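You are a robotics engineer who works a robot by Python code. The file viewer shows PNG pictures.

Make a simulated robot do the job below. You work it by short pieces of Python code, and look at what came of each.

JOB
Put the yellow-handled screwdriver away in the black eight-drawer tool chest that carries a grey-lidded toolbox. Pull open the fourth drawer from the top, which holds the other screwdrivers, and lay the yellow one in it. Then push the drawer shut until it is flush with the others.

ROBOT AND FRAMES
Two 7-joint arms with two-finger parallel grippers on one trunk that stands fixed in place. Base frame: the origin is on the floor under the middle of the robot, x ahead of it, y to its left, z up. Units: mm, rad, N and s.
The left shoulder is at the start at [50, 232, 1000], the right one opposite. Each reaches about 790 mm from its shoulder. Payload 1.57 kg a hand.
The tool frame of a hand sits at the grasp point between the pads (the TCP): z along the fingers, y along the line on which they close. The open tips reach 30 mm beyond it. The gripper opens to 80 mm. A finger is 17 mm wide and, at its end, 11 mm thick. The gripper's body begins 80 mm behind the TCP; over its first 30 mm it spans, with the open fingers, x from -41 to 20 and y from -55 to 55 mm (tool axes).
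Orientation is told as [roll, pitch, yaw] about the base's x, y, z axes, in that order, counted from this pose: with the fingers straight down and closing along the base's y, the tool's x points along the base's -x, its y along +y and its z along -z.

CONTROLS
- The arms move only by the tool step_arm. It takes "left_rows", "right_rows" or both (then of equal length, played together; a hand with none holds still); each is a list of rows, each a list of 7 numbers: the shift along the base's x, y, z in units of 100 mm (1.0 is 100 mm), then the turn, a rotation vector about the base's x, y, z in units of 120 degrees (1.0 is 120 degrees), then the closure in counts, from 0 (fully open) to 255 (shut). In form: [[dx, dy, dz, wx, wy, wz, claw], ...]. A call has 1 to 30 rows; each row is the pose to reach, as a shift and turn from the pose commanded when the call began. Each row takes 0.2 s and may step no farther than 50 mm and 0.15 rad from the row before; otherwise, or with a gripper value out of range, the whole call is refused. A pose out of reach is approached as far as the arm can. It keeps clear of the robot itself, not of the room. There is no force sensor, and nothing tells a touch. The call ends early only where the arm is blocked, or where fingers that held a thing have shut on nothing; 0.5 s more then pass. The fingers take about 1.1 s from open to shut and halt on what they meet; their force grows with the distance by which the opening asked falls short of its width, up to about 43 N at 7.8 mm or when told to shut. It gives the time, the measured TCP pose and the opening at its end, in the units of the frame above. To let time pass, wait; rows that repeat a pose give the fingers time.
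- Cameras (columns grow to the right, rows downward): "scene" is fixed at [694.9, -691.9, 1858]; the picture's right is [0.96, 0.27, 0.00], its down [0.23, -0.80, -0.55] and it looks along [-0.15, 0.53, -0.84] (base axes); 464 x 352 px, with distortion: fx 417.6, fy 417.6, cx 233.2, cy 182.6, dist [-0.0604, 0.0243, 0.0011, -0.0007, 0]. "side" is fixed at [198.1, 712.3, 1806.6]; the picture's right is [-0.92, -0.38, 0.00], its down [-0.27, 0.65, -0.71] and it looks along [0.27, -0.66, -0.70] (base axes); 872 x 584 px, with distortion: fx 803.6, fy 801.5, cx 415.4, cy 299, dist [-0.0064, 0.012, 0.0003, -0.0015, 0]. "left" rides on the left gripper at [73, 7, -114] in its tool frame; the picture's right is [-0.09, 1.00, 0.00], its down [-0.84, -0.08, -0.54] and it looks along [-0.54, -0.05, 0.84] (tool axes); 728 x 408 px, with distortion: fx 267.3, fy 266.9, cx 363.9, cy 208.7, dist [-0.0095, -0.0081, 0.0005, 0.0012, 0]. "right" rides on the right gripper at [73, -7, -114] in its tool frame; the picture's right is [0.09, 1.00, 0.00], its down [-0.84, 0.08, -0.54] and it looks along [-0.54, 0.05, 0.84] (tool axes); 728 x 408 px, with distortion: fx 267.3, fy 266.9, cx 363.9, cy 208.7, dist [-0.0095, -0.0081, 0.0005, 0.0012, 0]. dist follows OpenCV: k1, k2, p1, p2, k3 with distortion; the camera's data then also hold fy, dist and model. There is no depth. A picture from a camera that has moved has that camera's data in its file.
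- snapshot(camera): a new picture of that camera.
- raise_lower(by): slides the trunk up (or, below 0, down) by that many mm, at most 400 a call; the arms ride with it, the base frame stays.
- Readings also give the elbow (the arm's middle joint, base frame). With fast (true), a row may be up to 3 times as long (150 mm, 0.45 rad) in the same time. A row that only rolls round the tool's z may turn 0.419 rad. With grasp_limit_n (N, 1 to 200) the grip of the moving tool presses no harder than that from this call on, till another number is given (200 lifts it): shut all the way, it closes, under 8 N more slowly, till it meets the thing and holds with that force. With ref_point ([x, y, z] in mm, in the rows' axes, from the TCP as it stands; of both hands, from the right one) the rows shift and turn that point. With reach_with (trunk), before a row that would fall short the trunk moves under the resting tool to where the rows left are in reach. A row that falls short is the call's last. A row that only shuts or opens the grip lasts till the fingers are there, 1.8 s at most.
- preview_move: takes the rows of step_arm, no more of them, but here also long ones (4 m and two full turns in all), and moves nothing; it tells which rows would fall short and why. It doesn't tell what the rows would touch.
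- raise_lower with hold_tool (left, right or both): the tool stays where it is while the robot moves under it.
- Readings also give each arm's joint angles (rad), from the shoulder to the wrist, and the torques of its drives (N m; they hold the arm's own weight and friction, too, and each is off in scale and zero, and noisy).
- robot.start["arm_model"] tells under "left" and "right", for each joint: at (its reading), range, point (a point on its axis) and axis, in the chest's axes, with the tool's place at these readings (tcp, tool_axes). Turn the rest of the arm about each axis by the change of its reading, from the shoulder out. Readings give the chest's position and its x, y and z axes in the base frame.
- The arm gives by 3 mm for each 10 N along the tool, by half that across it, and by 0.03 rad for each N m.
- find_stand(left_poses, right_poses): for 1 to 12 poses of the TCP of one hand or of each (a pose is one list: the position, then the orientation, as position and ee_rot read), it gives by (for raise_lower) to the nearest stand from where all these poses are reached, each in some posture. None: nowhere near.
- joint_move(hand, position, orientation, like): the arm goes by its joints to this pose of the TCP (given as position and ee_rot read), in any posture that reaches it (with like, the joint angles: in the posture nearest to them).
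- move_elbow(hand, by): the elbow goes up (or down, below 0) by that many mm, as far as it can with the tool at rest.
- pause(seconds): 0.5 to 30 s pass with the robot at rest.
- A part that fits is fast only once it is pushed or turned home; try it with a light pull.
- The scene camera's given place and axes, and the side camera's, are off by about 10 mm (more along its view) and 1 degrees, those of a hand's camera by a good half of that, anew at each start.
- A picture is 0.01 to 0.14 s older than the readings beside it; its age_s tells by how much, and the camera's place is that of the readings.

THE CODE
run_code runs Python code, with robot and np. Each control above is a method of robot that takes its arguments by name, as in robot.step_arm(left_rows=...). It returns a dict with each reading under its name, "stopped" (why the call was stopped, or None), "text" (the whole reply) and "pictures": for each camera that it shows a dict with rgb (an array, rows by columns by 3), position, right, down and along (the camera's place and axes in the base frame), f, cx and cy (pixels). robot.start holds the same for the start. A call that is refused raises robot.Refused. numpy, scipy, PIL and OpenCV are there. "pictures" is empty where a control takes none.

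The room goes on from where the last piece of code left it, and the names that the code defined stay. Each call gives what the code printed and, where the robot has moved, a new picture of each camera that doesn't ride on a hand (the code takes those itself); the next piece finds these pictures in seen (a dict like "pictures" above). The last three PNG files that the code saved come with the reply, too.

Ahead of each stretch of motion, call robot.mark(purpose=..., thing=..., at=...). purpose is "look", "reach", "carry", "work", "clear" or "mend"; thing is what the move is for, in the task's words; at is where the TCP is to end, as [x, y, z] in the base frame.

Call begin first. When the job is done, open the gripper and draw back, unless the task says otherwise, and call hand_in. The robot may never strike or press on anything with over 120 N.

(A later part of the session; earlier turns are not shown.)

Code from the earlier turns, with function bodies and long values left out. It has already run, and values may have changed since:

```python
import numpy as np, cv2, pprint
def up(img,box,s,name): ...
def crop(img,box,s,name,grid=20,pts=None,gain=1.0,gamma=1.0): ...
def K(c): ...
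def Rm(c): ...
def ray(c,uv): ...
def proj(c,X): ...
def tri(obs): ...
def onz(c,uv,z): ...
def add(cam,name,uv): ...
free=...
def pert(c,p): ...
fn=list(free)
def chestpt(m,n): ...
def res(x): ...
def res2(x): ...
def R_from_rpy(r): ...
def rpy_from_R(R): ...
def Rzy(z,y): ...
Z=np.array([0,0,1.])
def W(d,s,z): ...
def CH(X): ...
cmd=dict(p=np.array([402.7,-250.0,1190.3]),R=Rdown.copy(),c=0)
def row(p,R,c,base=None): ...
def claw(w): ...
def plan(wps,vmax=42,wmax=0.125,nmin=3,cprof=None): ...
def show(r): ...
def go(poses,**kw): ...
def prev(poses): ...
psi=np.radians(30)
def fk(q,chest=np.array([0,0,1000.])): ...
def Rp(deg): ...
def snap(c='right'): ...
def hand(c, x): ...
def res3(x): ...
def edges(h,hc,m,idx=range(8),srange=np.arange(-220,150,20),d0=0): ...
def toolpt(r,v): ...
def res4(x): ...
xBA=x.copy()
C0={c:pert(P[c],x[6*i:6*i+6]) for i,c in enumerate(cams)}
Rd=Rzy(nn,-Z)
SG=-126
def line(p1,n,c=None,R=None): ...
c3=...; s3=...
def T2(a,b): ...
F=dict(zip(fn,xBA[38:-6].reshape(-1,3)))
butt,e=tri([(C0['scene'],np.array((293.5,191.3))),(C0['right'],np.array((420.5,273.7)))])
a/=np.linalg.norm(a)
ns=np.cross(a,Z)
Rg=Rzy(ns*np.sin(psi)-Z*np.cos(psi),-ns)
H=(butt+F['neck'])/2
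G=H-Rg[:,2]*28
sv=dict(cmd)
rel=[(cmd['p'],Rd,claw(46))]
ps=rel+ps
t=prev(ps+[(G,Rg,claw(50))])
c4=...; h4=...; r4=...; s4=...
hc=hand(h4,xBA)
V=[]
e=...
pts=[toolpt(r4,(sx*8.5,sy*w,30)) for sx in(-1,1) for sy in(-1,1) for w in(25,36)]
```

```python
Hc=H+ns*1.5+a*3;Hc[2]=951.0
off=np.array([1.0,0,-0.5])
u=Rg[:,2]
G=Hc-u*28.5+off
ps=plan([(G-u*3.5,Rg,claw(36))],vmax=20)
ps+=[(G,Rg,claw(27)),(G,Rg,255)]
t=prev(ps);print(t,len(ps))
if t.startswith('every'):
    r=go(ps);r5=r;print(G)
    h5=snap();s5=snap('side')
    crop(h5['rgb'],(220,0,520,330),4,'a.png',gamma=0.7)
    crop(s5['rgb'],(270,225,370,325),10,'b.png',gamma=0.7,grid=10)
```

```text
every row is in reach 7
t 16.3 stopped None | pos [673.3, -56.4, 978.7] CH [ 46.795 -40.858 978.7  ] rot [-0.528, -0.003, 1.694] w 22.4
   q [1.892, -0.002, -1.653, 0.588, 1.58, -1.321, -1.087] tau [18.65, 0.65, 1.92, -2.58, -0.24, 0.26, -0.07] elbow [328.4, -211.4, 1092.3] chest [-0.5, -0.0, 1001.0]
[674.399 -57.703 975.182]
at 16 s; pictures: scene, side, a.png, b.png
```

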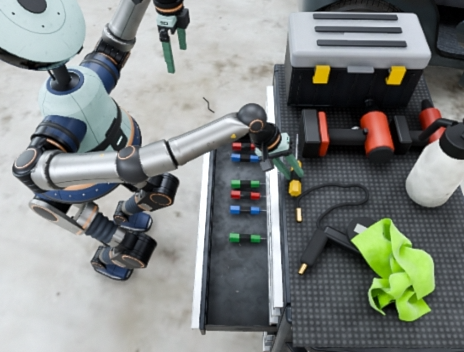

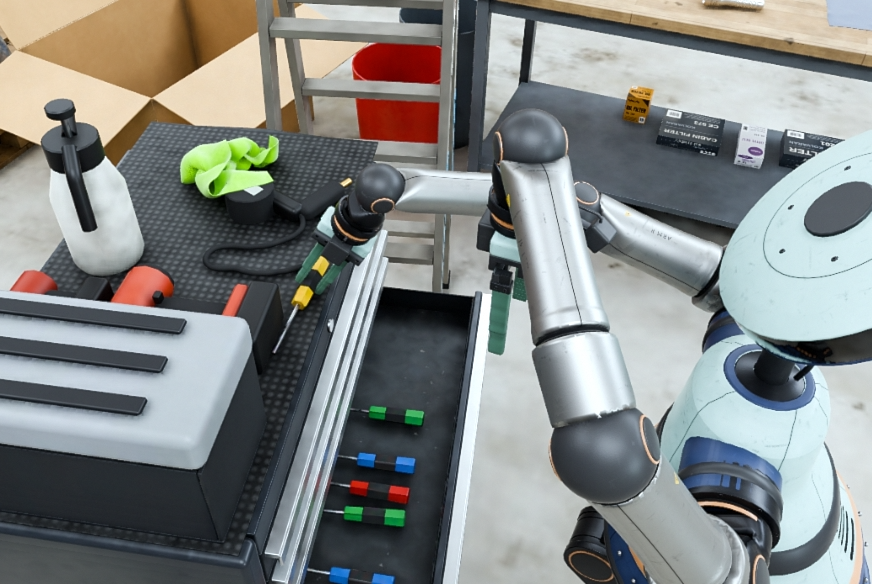

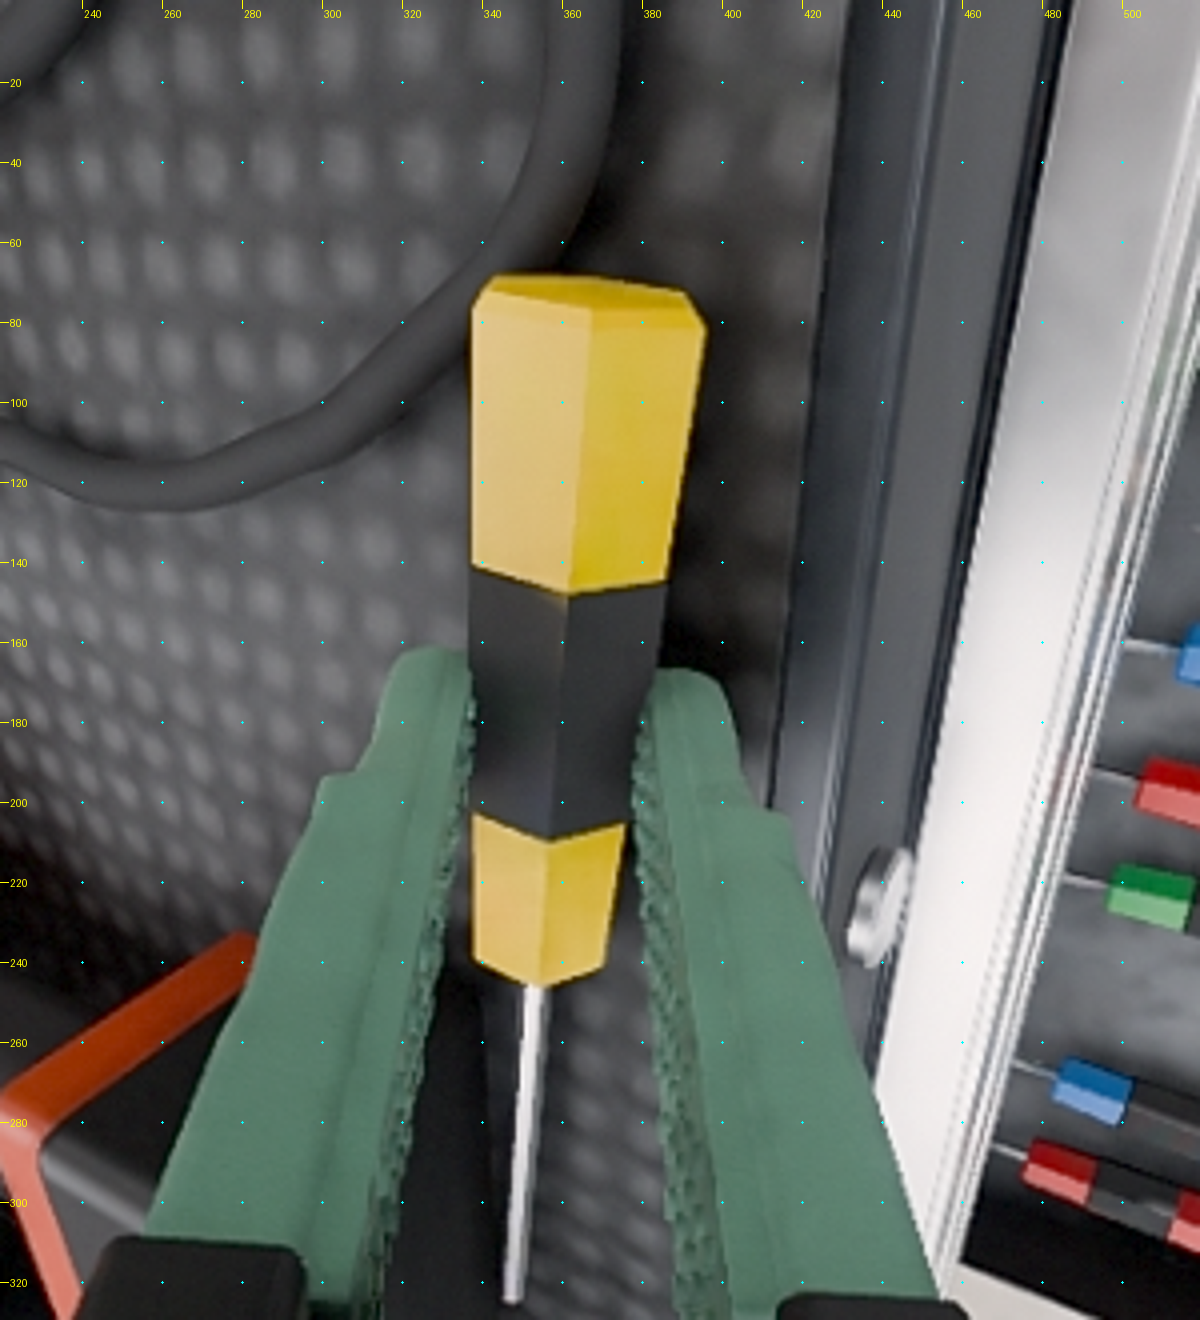

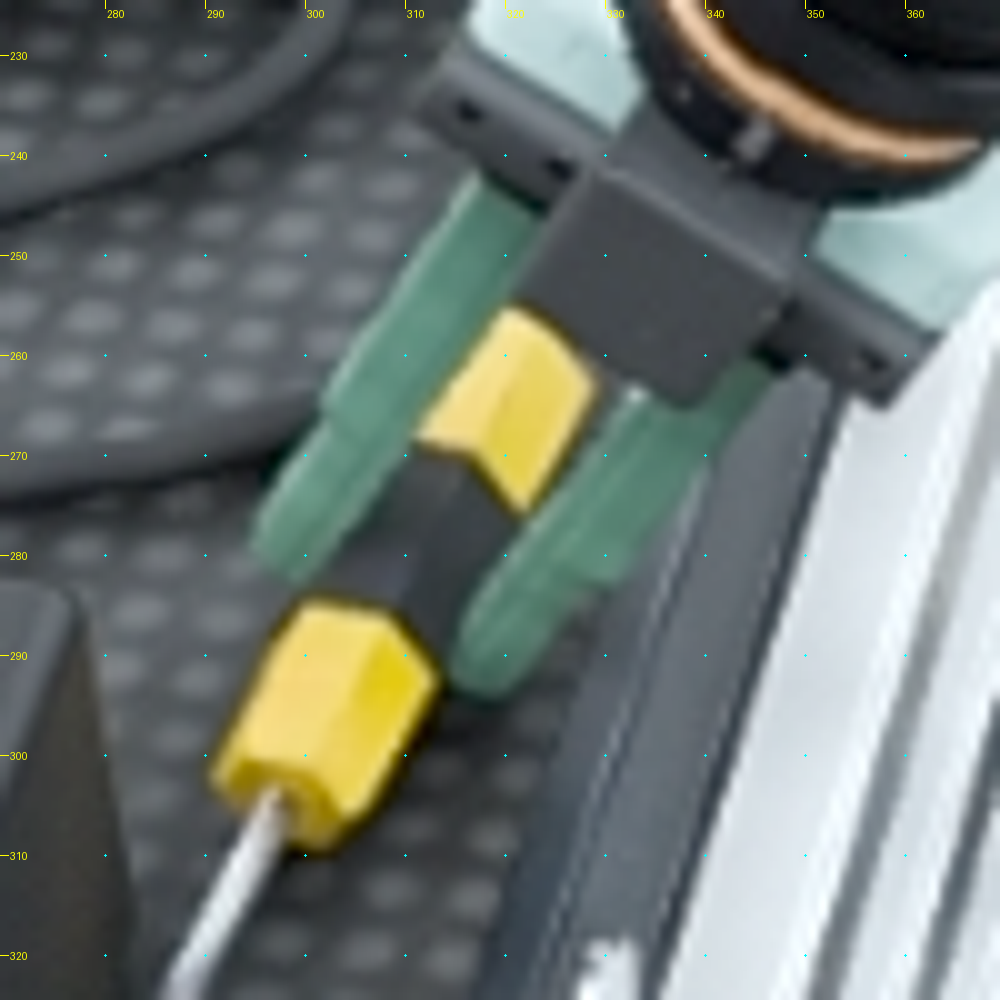

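```python
place_nom=W(-75,-258,646)
robot.mark(purpose='carry',thing='yellow-handled screwdriver, into the fourth drawer',at=place_nom.tolist())
ps=plan([(G+Z*40-ns*8,Rg,255)],vmax=22)
t=prev(ps);print(t,len(ps))
if t.startswith('every'):
    r=go(ps);r6=r;print(cmd['p'])
    h6=snap();s6=snap('side');c6=snap('scene')
    crop(h6['rgb'],(220,0,520,330),4,'a.png',gamma=0.7)
    crop(s6['rgb'],(260,215,380,355),8,'b.png',gamma=0.7,grid=10)
    crop(h6['rgb'],(0,0,728,408),2,'c.png',grid=50,gamma=0.6)
```

```text
every row is in reach 4
t 17.6 stopped None | pos [666.3, -57.6, 1015.8] CH [  39.709  -40.371 1015.8  ] rot [-0.527, -0.003, 1.698] w 22.4
   q [1.95, -0.042, -1.611, 0.496, 1.588, -1.395, -1.145] tau [21.81, 1.53, 2.11, -2.69, -0.25, 0.32, -0.1] elbow [323.2, -198.9, 1109.9] chest [0.0, -0.0, 1001.0]
[ 666.457  -58.669 1015.182]
at 18 s; pictures: scene, side, a.png, b.png, c.png
```

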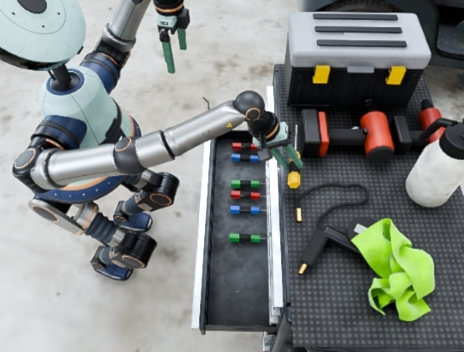

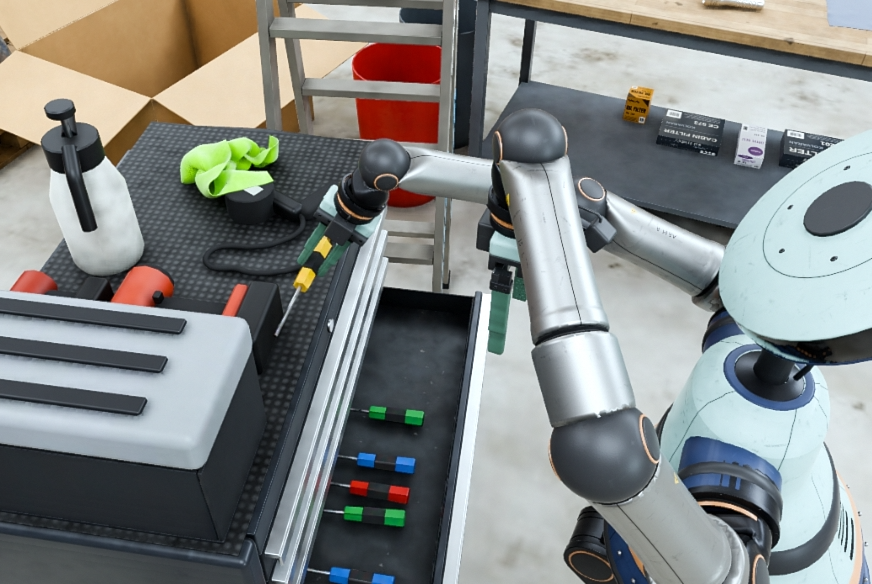

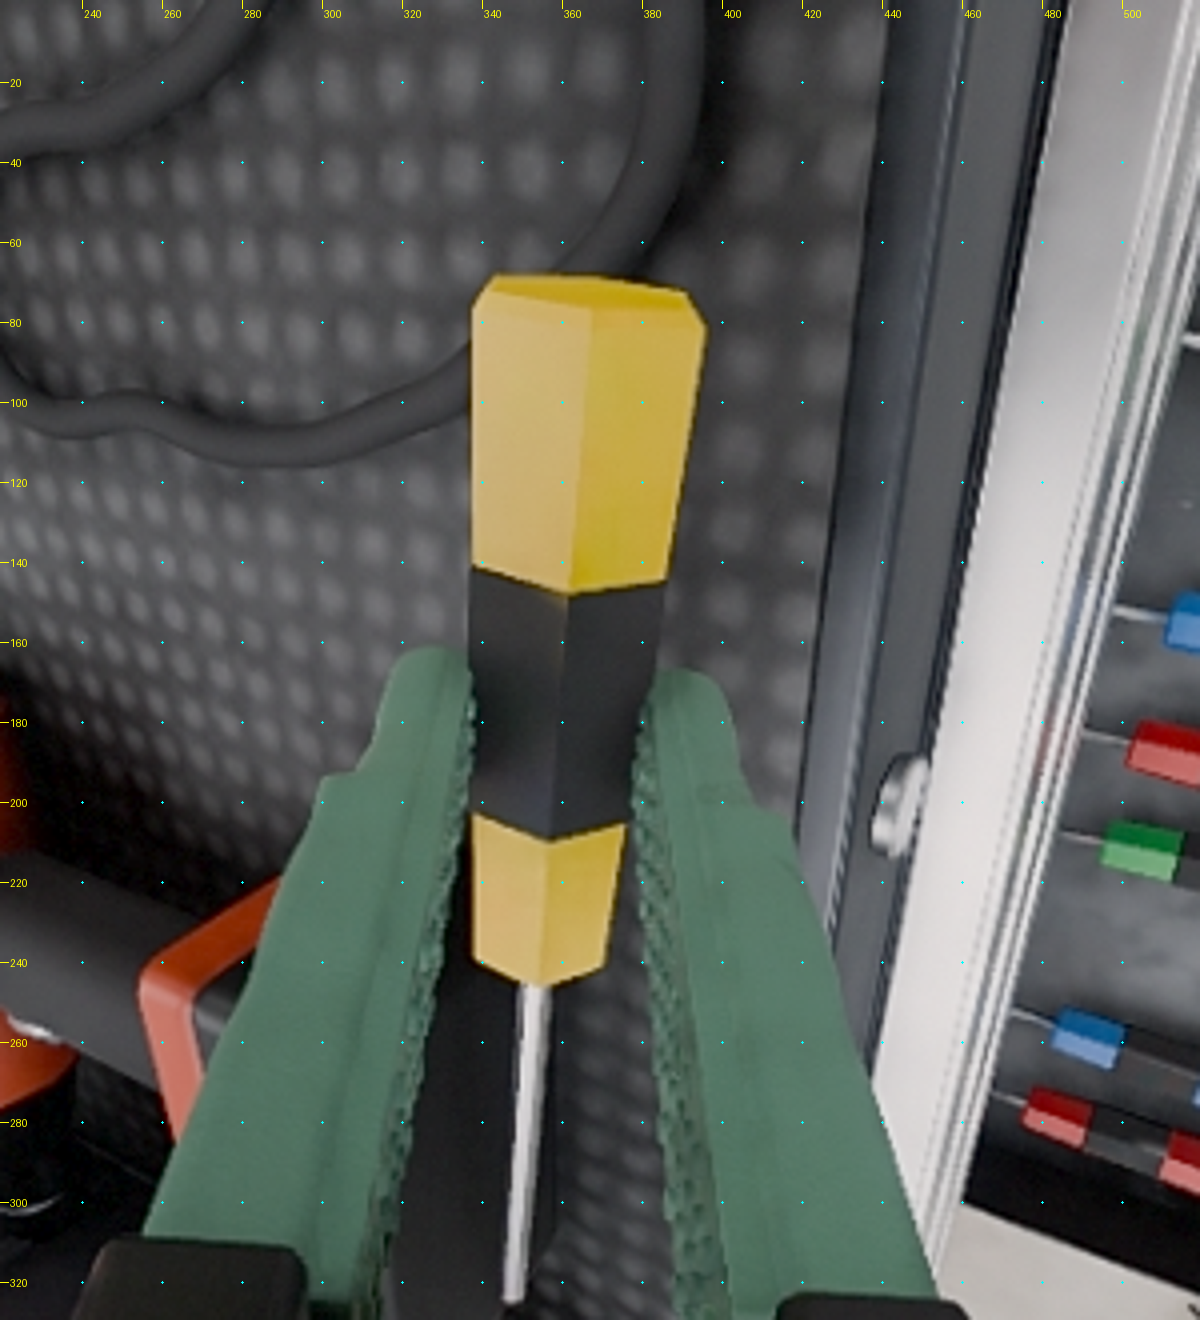

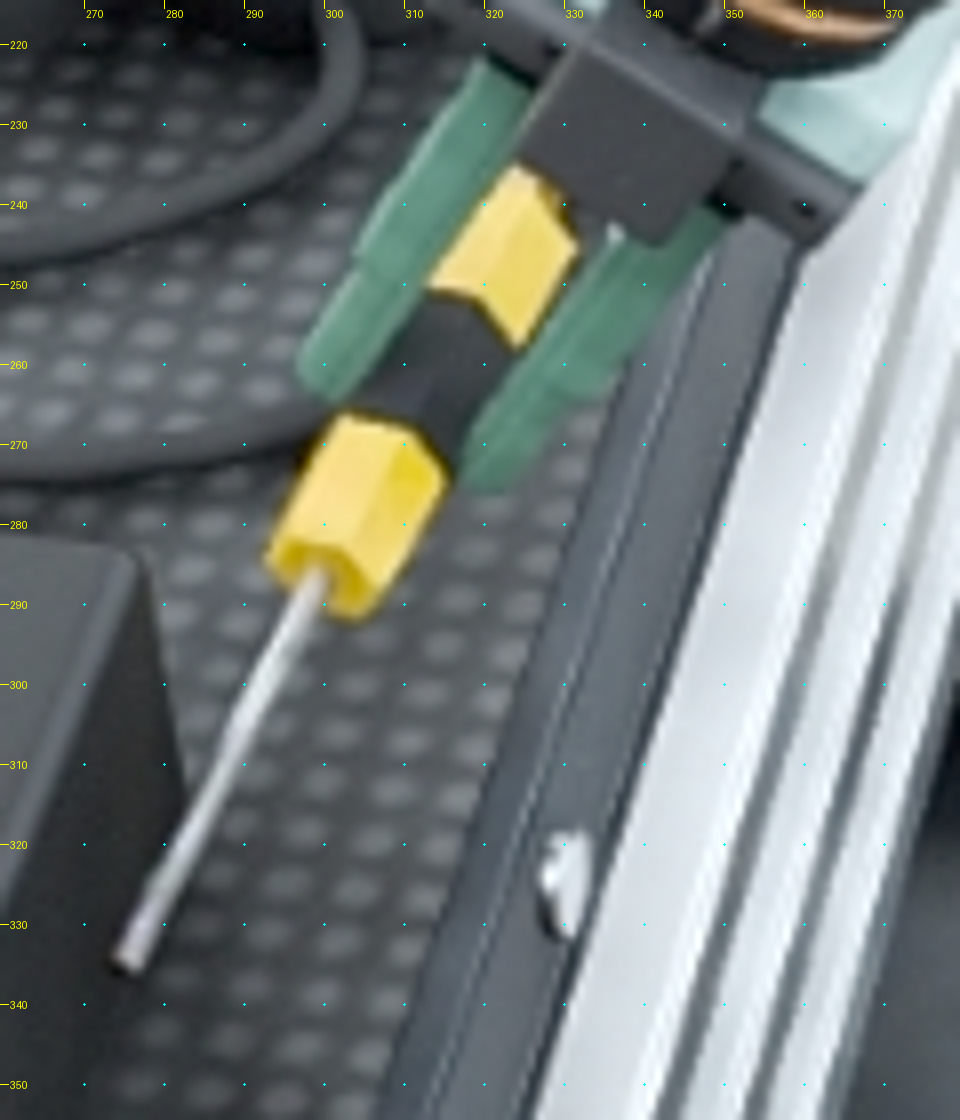

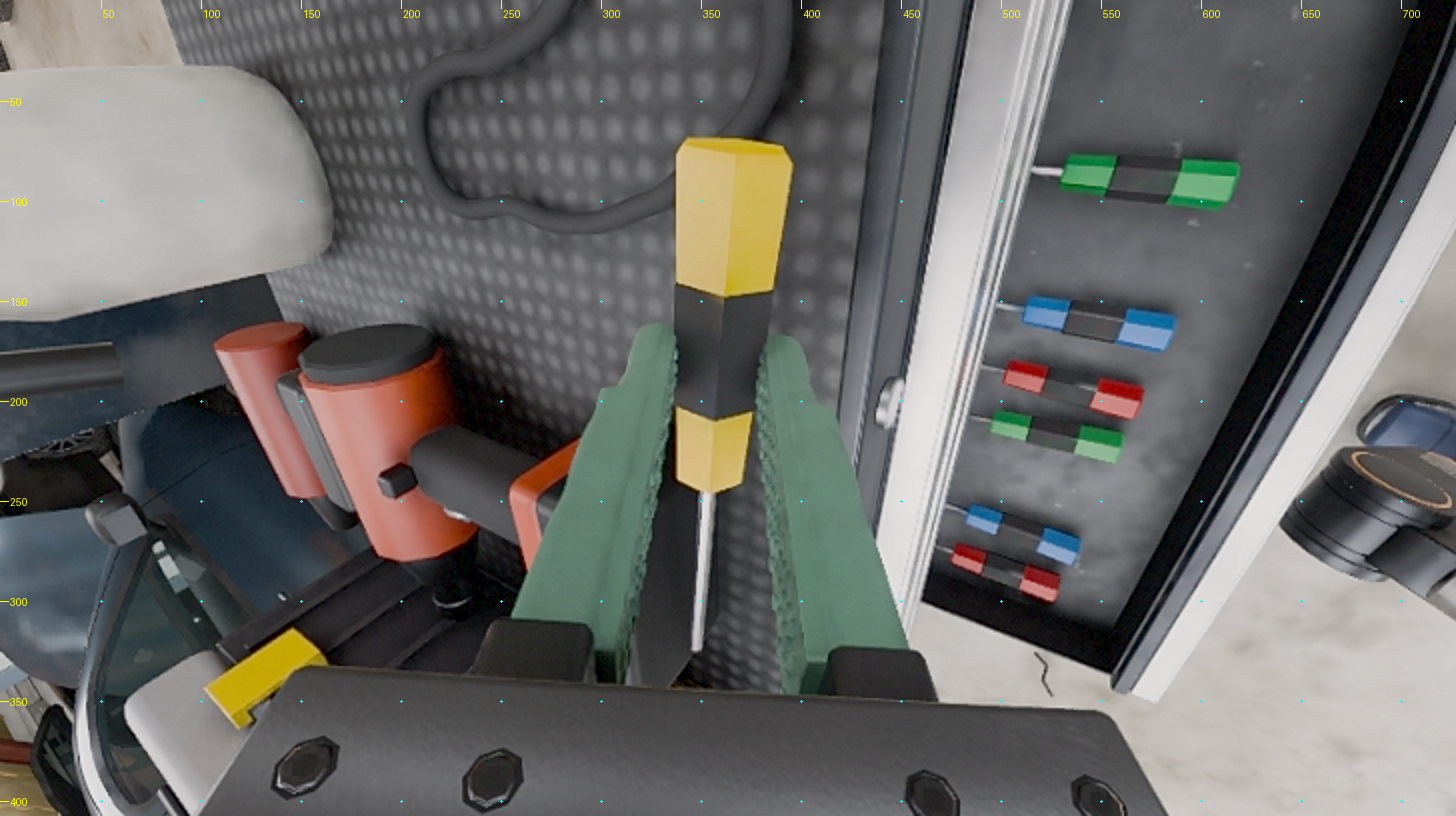

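```python
print('wall foot',CH(onz(C0['side'],(400,307),607)),CH(onz(C0['side'],(440,310.5),607)),'wall top',CH(onz(C0['side'],(420,291),658)),CH(onz(C0['scene'],(240,330.7),658)))
Rpl=Rp(60);SP=-260;DP=-74
ps=plan([(W(-48,-75,1008),Rp(60),255),(W(-78,-190,860),Rpl,255),(W(DP,SP+3,730),Rpl,255),(W(DP,SP,676),Rpl,255)],vmax=38)
t=prev(ps+[(W(DP,SP,646),Rpl,255)]);print(t,len(ps))
for p in ps: print(CH(p[0]),CH(p[0]+p[1]@[-146,0,31]),CH(p[0]+p[1]@[56,0,31]))
if t.startswith('every'):
    r=go(ps);r7=r;print(cmd['p'])
    h7=snap();s7=snap('side');c7=snap('scene')
    crop(h7['rgb'],(0,0,728,408),2,'a.png',grid=50,gamma=0.6)
    crop(s7['rgb'],(340,250,500,450),6,'b.png',gamma=0.7)
    crop(c7['rgb'],(180,220,290,345),8,'c.png',gamma=0.7)
```

```text
wall foot [ -26.062 -356.151  607.   ] [-110.954 -359.435  607.   ] wall top [ -67.849 -358.793  658.   ] [ -78.346 -371.812  658.   ]
every row is in reach 15
[  27.375  -44.343 1015.072] [ 57.393  99.376 988.225] [  37.2   -101.612  988.225]
[   3.07   -50.729 1014.242] [ 27.999  93.959 987.395] [  14.909 -107.616  987.395]
[ -32.264  -63.445 1011.284] [-14.538  82.301 984.437] [ -17.62  -119.675  984.437]
[-55.626 -88.577 999.834] [-40.126  57.423 972.988] [ -40.126 -144.577  972.988]
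[ -65.22  -113.459  973.285] [-49.72   32.541 946.438] [ -49.72  -169.459  946.438]
[ -71.186 -135.738  943.454] [-55.686  10.262 916.607] [ -55.686 -191.738  916.607]
[ -75.163 -156.757  912.393] [-59.663 -10.757 885.547] [ -59.663 -212.757  885.547]
[ -77.495 -177.063  880.696] [-61.995 -31.063 853.849] [ -61.995 -233.063  853.849]
[ -77.906 -197.196  848.809] [-62.406 -51.196 821.962] [ -62.406 -253.196  821.962]
[ -76.922 -218.296  817.56 ] [-61.422 -72.296 790.714] [ -61.422 -274.296  790.714]
[ -75.471 -238.063  785.482] [-59.971 -92.063 758.636] [ -59.971 -294.063  758.636]
[ -74.25  -252.895  750.901] [ -58.75  -106.895  724.054] [ -58.75  -308.895  724.054]
[ -74.    -258.398  713.676] [ -58.5   -112.398  686.829] [ -58.5   -314.398  686.829]
[ -74.    -259.797  688.571] [ -58.5   -113.797  661.724] [ -58.5   -315.797  661.724]
[ -74. -260.  676.] [ -58.5   -114.     649.153] [ -58.5   -316.     649.153]
t 21.0 stopped None | pos [605.2, -297.3, 676.6] CH [ -76.289 -258.851  676.6  ] rot [-0.526, -0.006, 1.808] w 22.4
   q [1.45, 0.813, -1.876, 1.312, 1.377, -0.674, -1.162] tau [19.94, 1.77, 5.64, -1.05, -0.2, 0.24, -0.04] elbow [264.7, -433.3, 969.5] chest [-0.1, -0.9, 1001.0]
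[ 607.695 -297.875  676.   ]
at 21 s; pictures: scene, side, a.png, b.png, c.png
```

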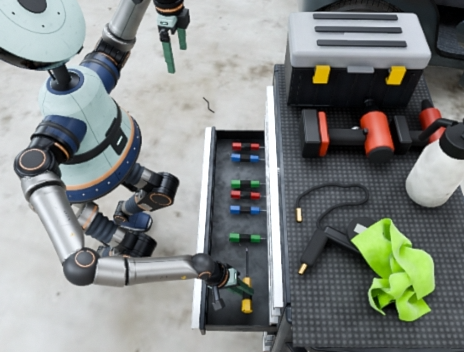

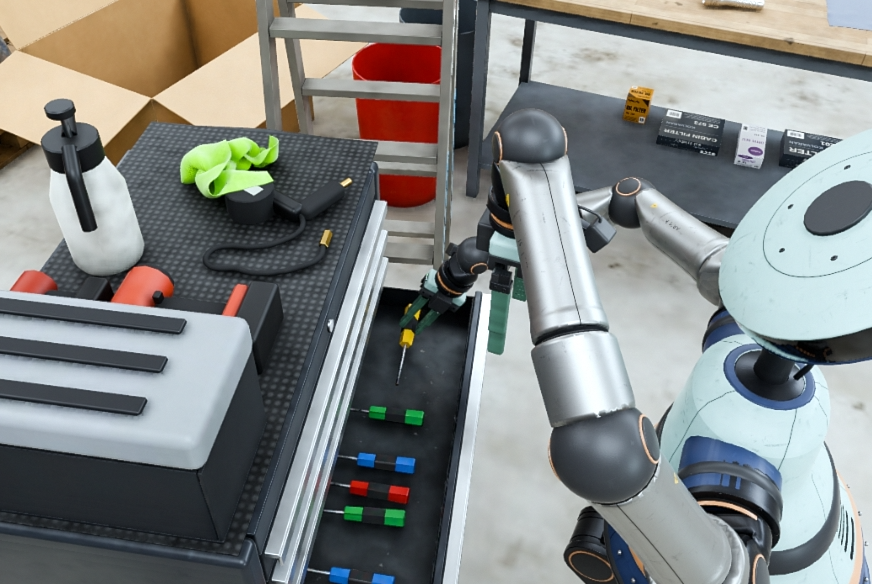

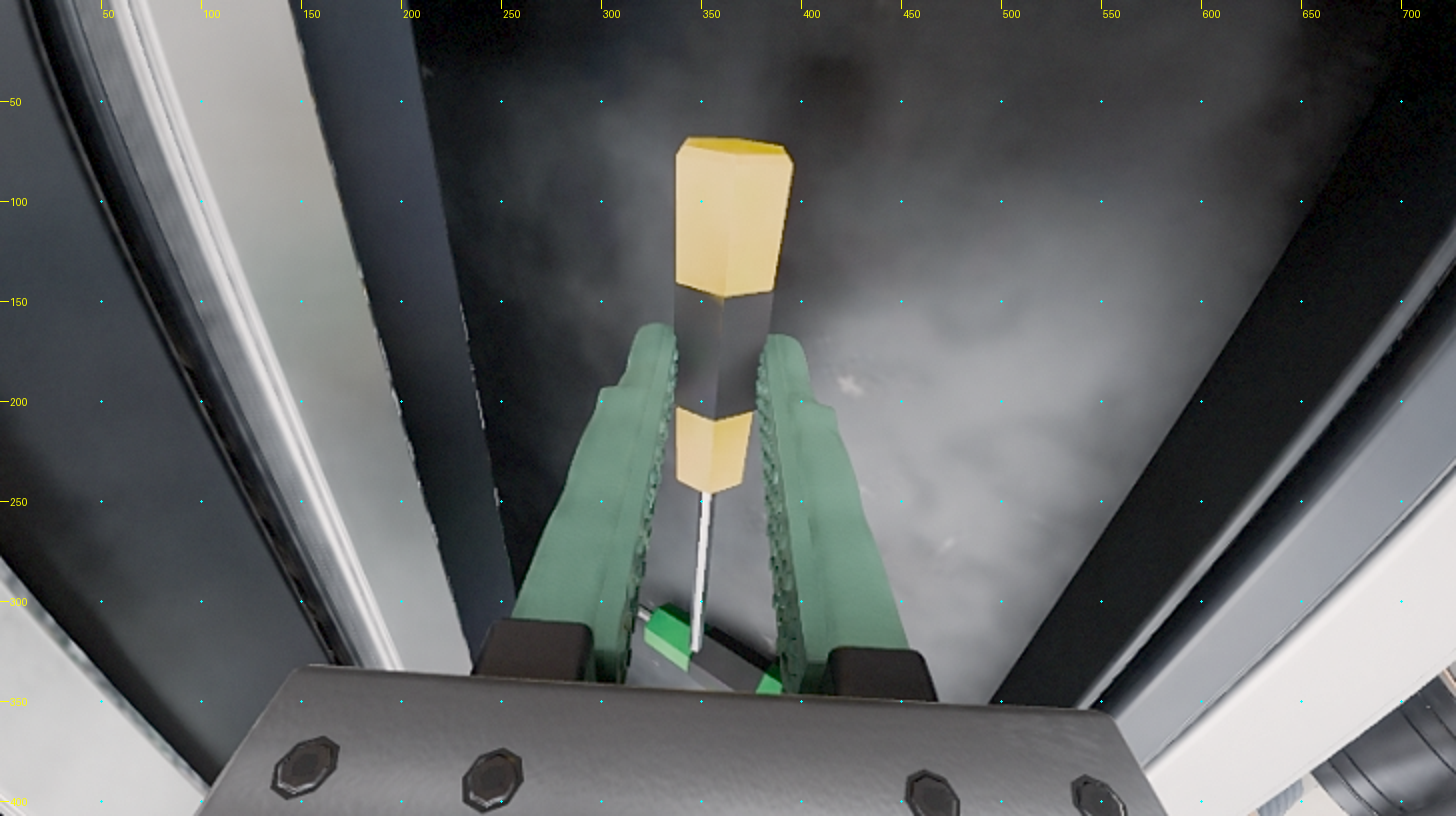

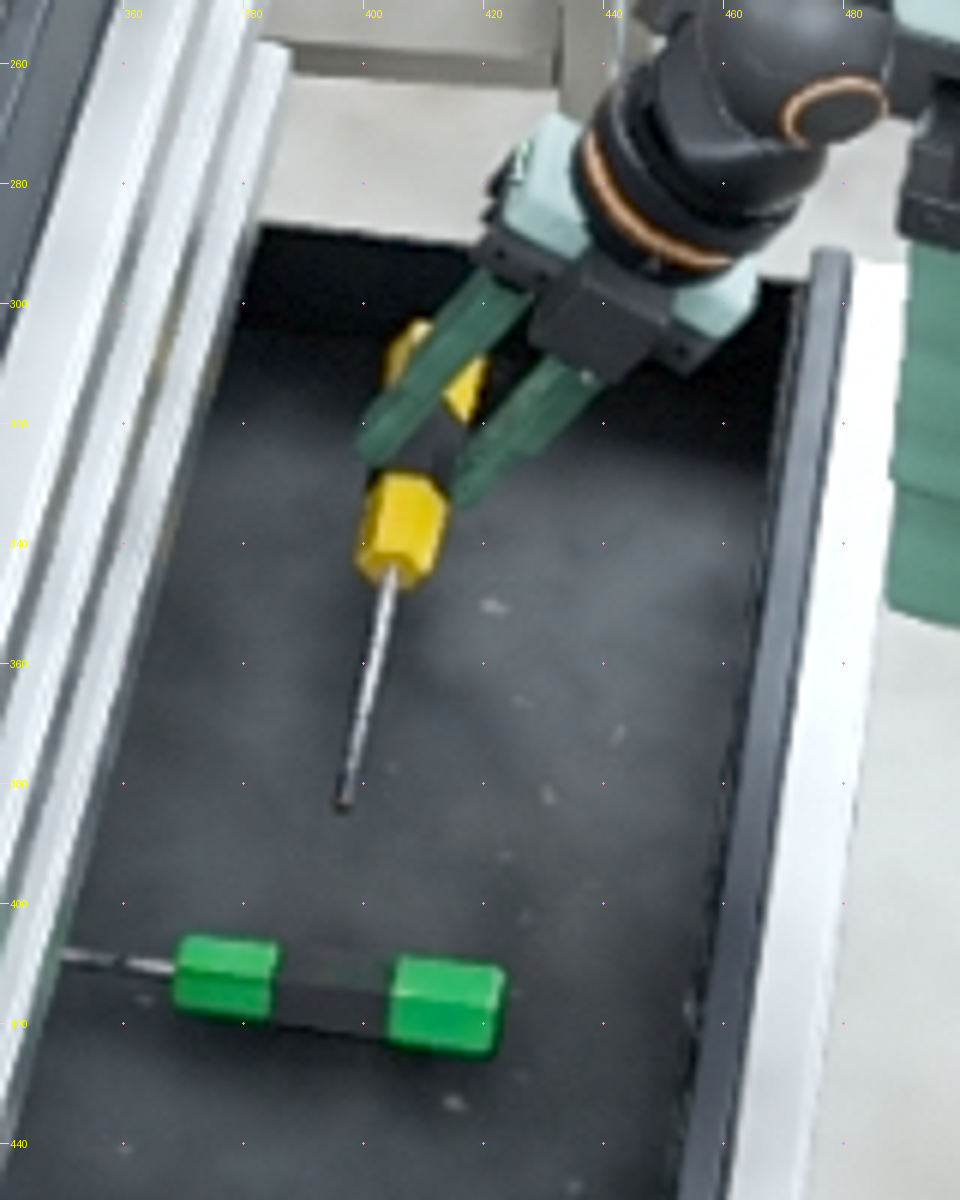

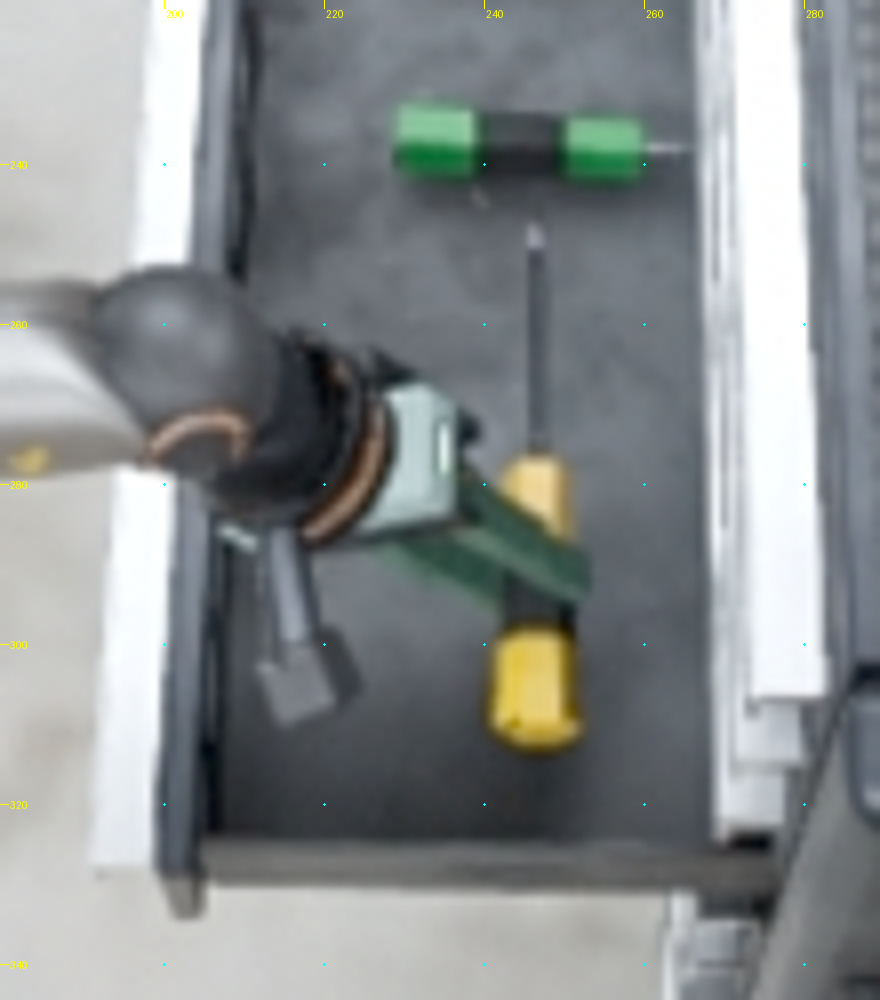

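```python
hc=hand(h7,xBA)
for su,hu,cu in [((421.3,350),(424-2,191.5),(237.1,290.9)),((442.3,371.5),(473-2,271.5),None)]:
    o=[(C0['side'],np.array(su)),(hc,np.array(hu))];X,e=tri(o);print(CH(X),e)
    if cu: X,e=tri(o+[(C0['scene'],np.array(cu))]);print(CH(X),e)
print('tip',T2((396.7,383.7),(246.3,248)),'neck',T2((404.3,344.2),(246.4,277.5)),'speck',T2((421.3,350),(237.1,290.9)))
print('model',CH(toolpt(r7,(-146,0,31))),CH(toolpt(r7,(-48,0,31))))
```

```text
[ -89.909 -239.501  610.052] [array([0.3, 0.1]), array([-1.1, -0.4])]
[ -89.349 -240.007  609.473] [array([0.1, 0.1]), array([-1.4, -1.6]), array([-0.3, -0.2])]
[-138.711 -190.64   609.889] [array([0.3, 0. ]), array([-1. , -0.4])]
tip (array([ -61.166, -114.779,  648.331]), [array([-0.,  0.]), array([0., 0.])]) neck (array([ -59.961, -212.714,  651.271]), [array([0.3, 0.1]), array([ 0.3, -0. ])]) speck (array([ -88.684, -240.606,  609.004]), [array([-0.2,  0. ]), array([-0.1,  0. ])])
model [ -60.535 -112.713  650.667] [ -60.662 -210.712  650.079]
at 21 s; pictures: none, as the robot has not moved
```

```python
PL=W(DP,SP,648.0)
robot.mark(purpose='carry',thing='yellow-handled screwdriver, into the fourth drawer',at=PL.tolist())
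r=go(line(PL,4));r8=r;h8=snap()
u=Rpl[:,2];y=Rpl[:,1]
UP=W(-112,-256,722)
robot.mark(purpose='clear',thing='yellow-handled screwdriver',at=UP.tolist())
ps=[(PL,Rpl,claw(28)),(PL-u*2-y*1.5,Rpl,claw(34)),(PL-u*8-y*2,Rpl,claw(40))]
sv=dict(cmd);cmd.update(p=ps[-1][0],c=ps[-1][2])
ps+=plan([(UP,Rpl,claw(40))],vmax=36);cmd.update(sv)
r=go(ps);r9=r
h9=snap();s9=snap('side');c9=snap('scene')
crop(h9['rgb'],(0,0,728,408),2,'a.png',grid=50,gamma=0.6)
crop(s9['rgb'],(340,250,500,450),6,'b.png',gamma=0.7)
crop(c9['rgb'],(180,220,290,345),8,'c.png',gamma=0.7)
```

```text
t 22.0 stopped None | pos [607.2, -296.7, 649.7] CH [ -74.204 -258.741  649.7  ] rot [-0.526, -0.006, 1.808] w 22.4
   q [1.388, 0.778, -1.873, 1.246, 1.372, -0.62, -1.18] tau [19.36, 1.36, 5.47, -1.16, -0.18, 0.35, -0.05] elbow [265.7, -424.5, 954.1] chest [-0.0, -0.9, 1001.0]
t 24.7 stopped None | pos [569.2, -303.6, 722.8] CH [-112.758 -256.468  722.8  ] rot [-0.526, -0.006, 1.806] w 39.9
   q [1.58, 0.972, -1.895, 1.571, 1.325, -0.771, -1.07] tau [17.18, -0.28, 6.63, -0.61, -0.24, 0.17, -0.03] elbow [231.9, -465.9, 990.0] chest [-0.7, 0.3, 997.4]
at 25 s; pictures: scene, side, a.png, b.png, c.png
```

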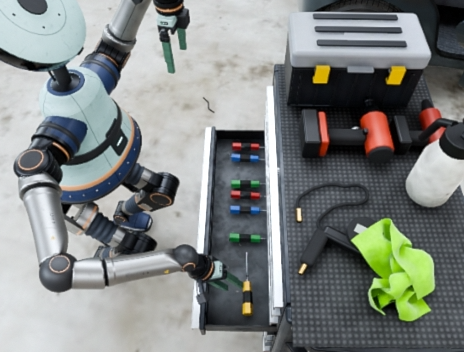

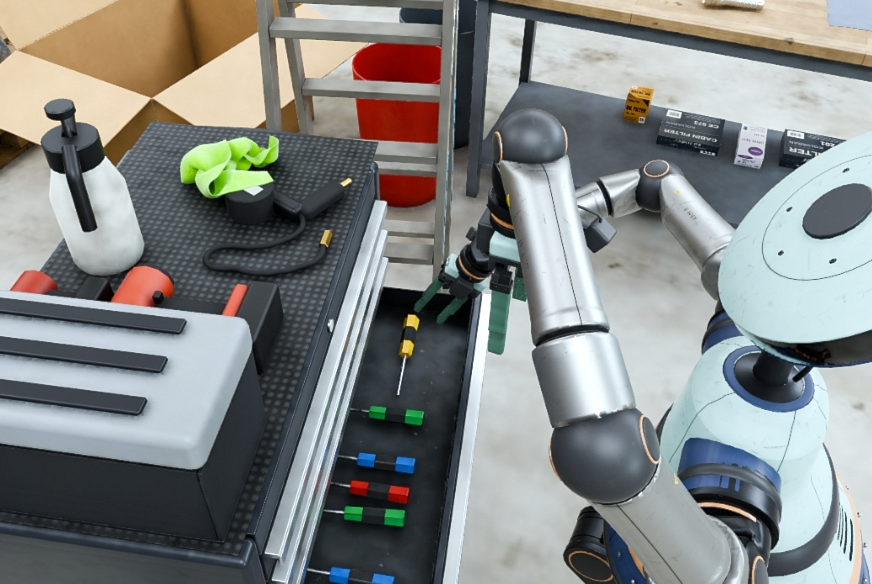

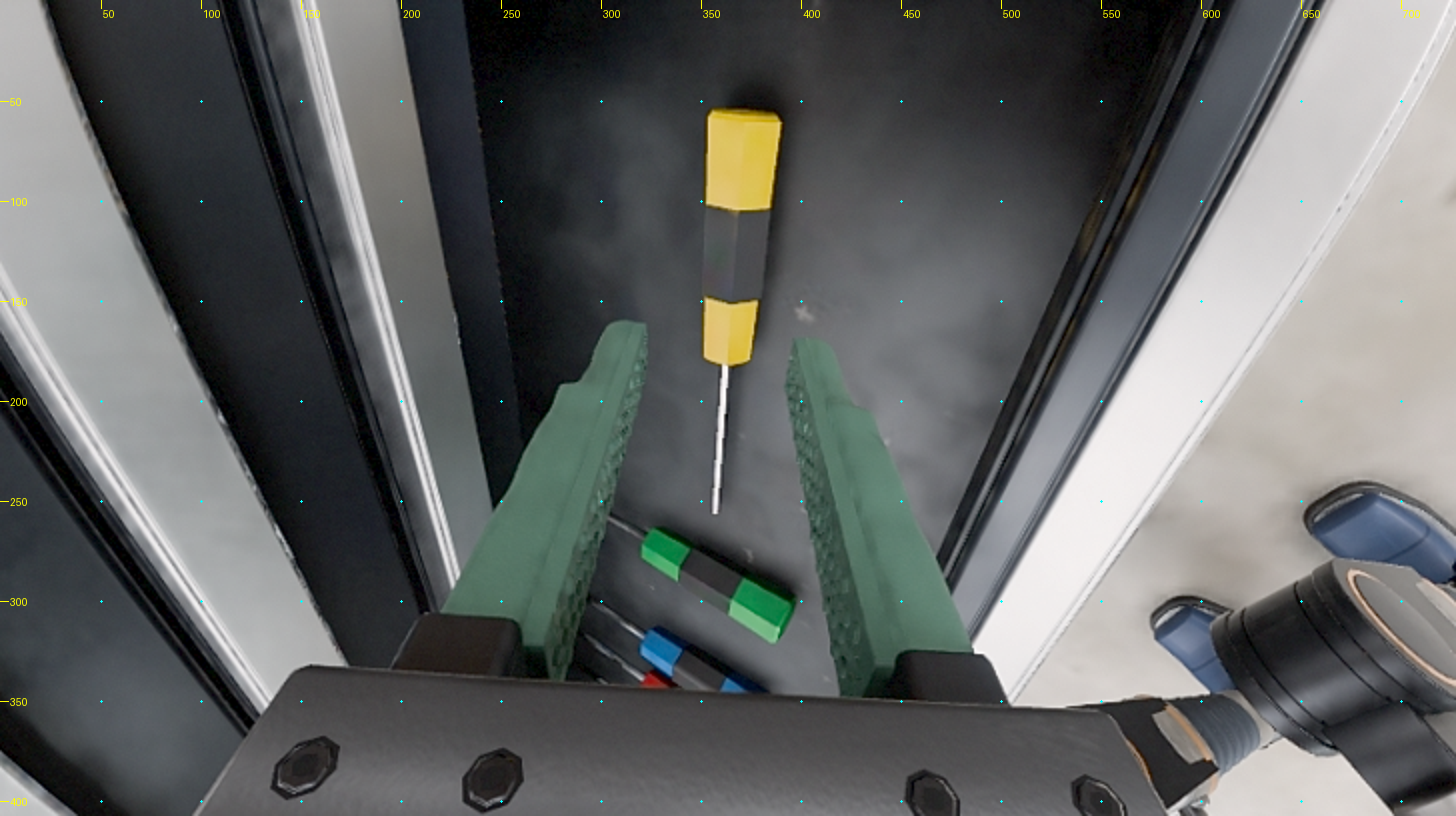

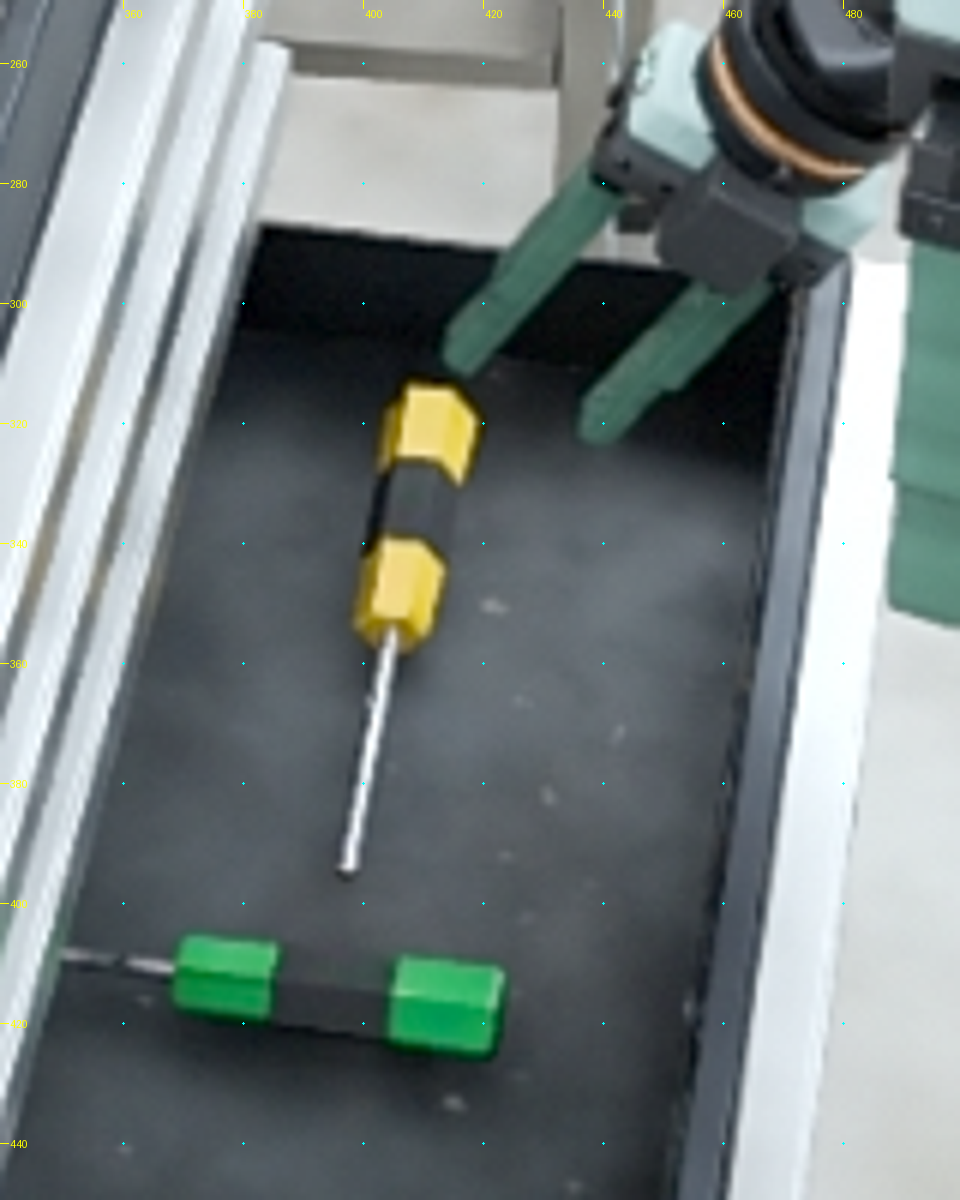

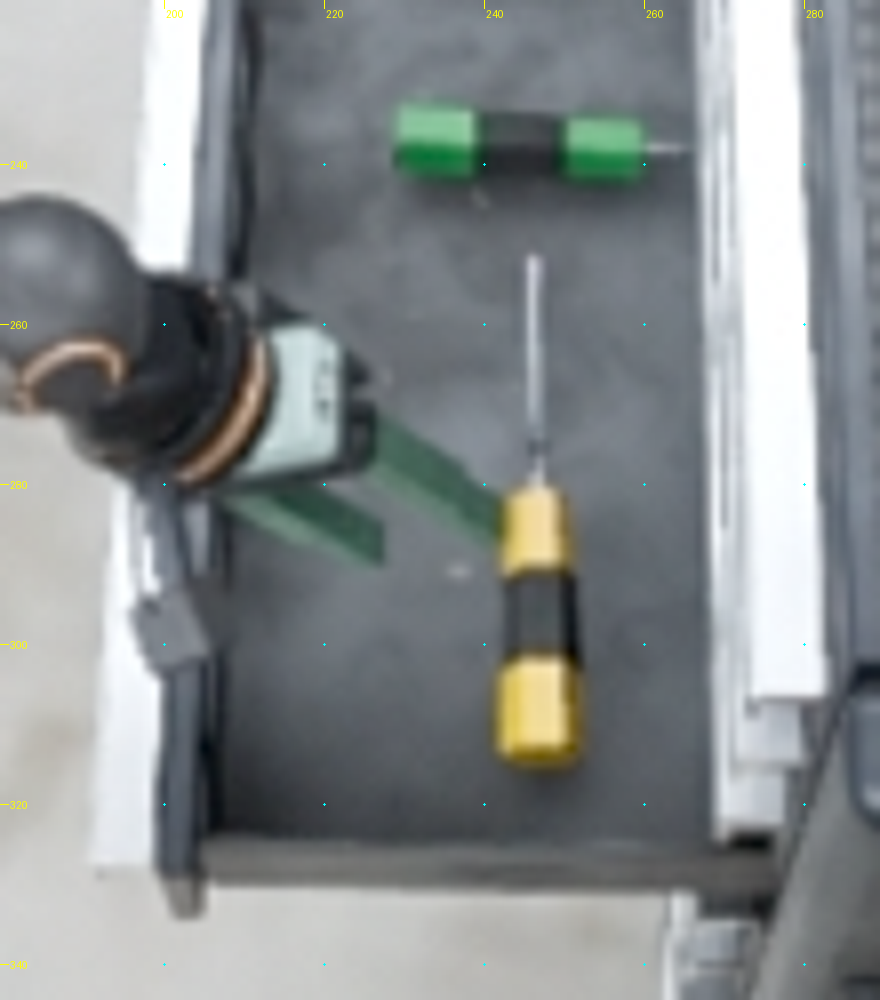

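```python
SQ=-135;ZQ=654;Rq=Rp(20)
PRE=W(-262,SQ,ZQ)
ps=plan([(W(-215,-200,722),Rp(40),200),(W(-272,-150,690),Rp(25),255),(PRE,Rq,255)],vmax=38)
t=prev(ps+[(W(-26,SQ,ZQ),Rq,255)]);print(t,len(ps))
for p in ps:
    w=40*(1-p[2]/255)+12
    print(CH(p[0]),CH(p[0]+p[1]@[0,w,30]),CH(p[0]+p[1]@[0,-w,30]),round(np.linalg.norm(p[0]-210*p[1][:,2]-[50,-232,1000])))
if t.startswith('every'):
    robot.mark(purpose='reach',thing='front of the fourth drawer',at=PRE.tolist())
    r=go(ps);r10=r
    h10=snap();s10=snap('side')
    crop(h10['rgb'],(0,0,728,408),2,'a.png',grid=50,gamma=0.7,pts=proj(hand(h10,xBA),[W(-217.5,s_,z) for s_ in(-200,-135,-70) for z in(664.5,639.5)]))
    crop(s10['rgb'],(400,300,560,450),6,'b.png',gamma=0.7)
```

```text
every row is in reach 9
[-122.736 -251.499  722.   ] [-133.12  -251.499  680.259] [ -80.73  -251.499  712.75 ] 424
[-143.897 -241.792  722.   ] [-149.889 -241.792  680.858] [-103.039 -241.792  714.313] 393
[-174.778 -225.492  722.   ] [-173.94  -225.492  682.743] [-135.936 -225.492  716.251] 350
[-204.499 -207.162  722.   ] [-197.078 -207.162  685.616] [-167.588 -207.162  717.953] 311
[-233.079 -187.5    719.113] [-219.707 -187.5    686.541] [-197.98  -187.5    716.321] 281
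[-259.141 -167.688  707.235] [-240.962 -167.688  678.89 ] [-225.524 -167.688  705.297] 267
[-271.723 -146.743  685.117] [-249.177 -146.743  661.973] [-239.435 -146.743  683.907] 280
[-266.599 -138.064  664.237] [-242.918 -138.064  642.255] [-234.291 -138.064  664.651] 304
[-262. -135.  654.] [-237.913 -135.     632.463] [-229.705 -135.     655.016] 316
t 26.9 stopped None | pos [394.0, -220.2, 654.2] CH [-263.296 -134.039  654.2  ] rot [-1.218, -0.005, 1.813] w 0.0
   q [0.799, 1.133, -1.902, 2.131, -0.888, -1.019, 0.478] tau [8.54, 5.6, 2.77, 4.31, -0.54, -0.38, -0.11] elbow [147.0, -492.2, 896.9] chest [0.6, 0.5, 1000.9]
at 27 s; pictures: scene, side, a.png, b.png
```

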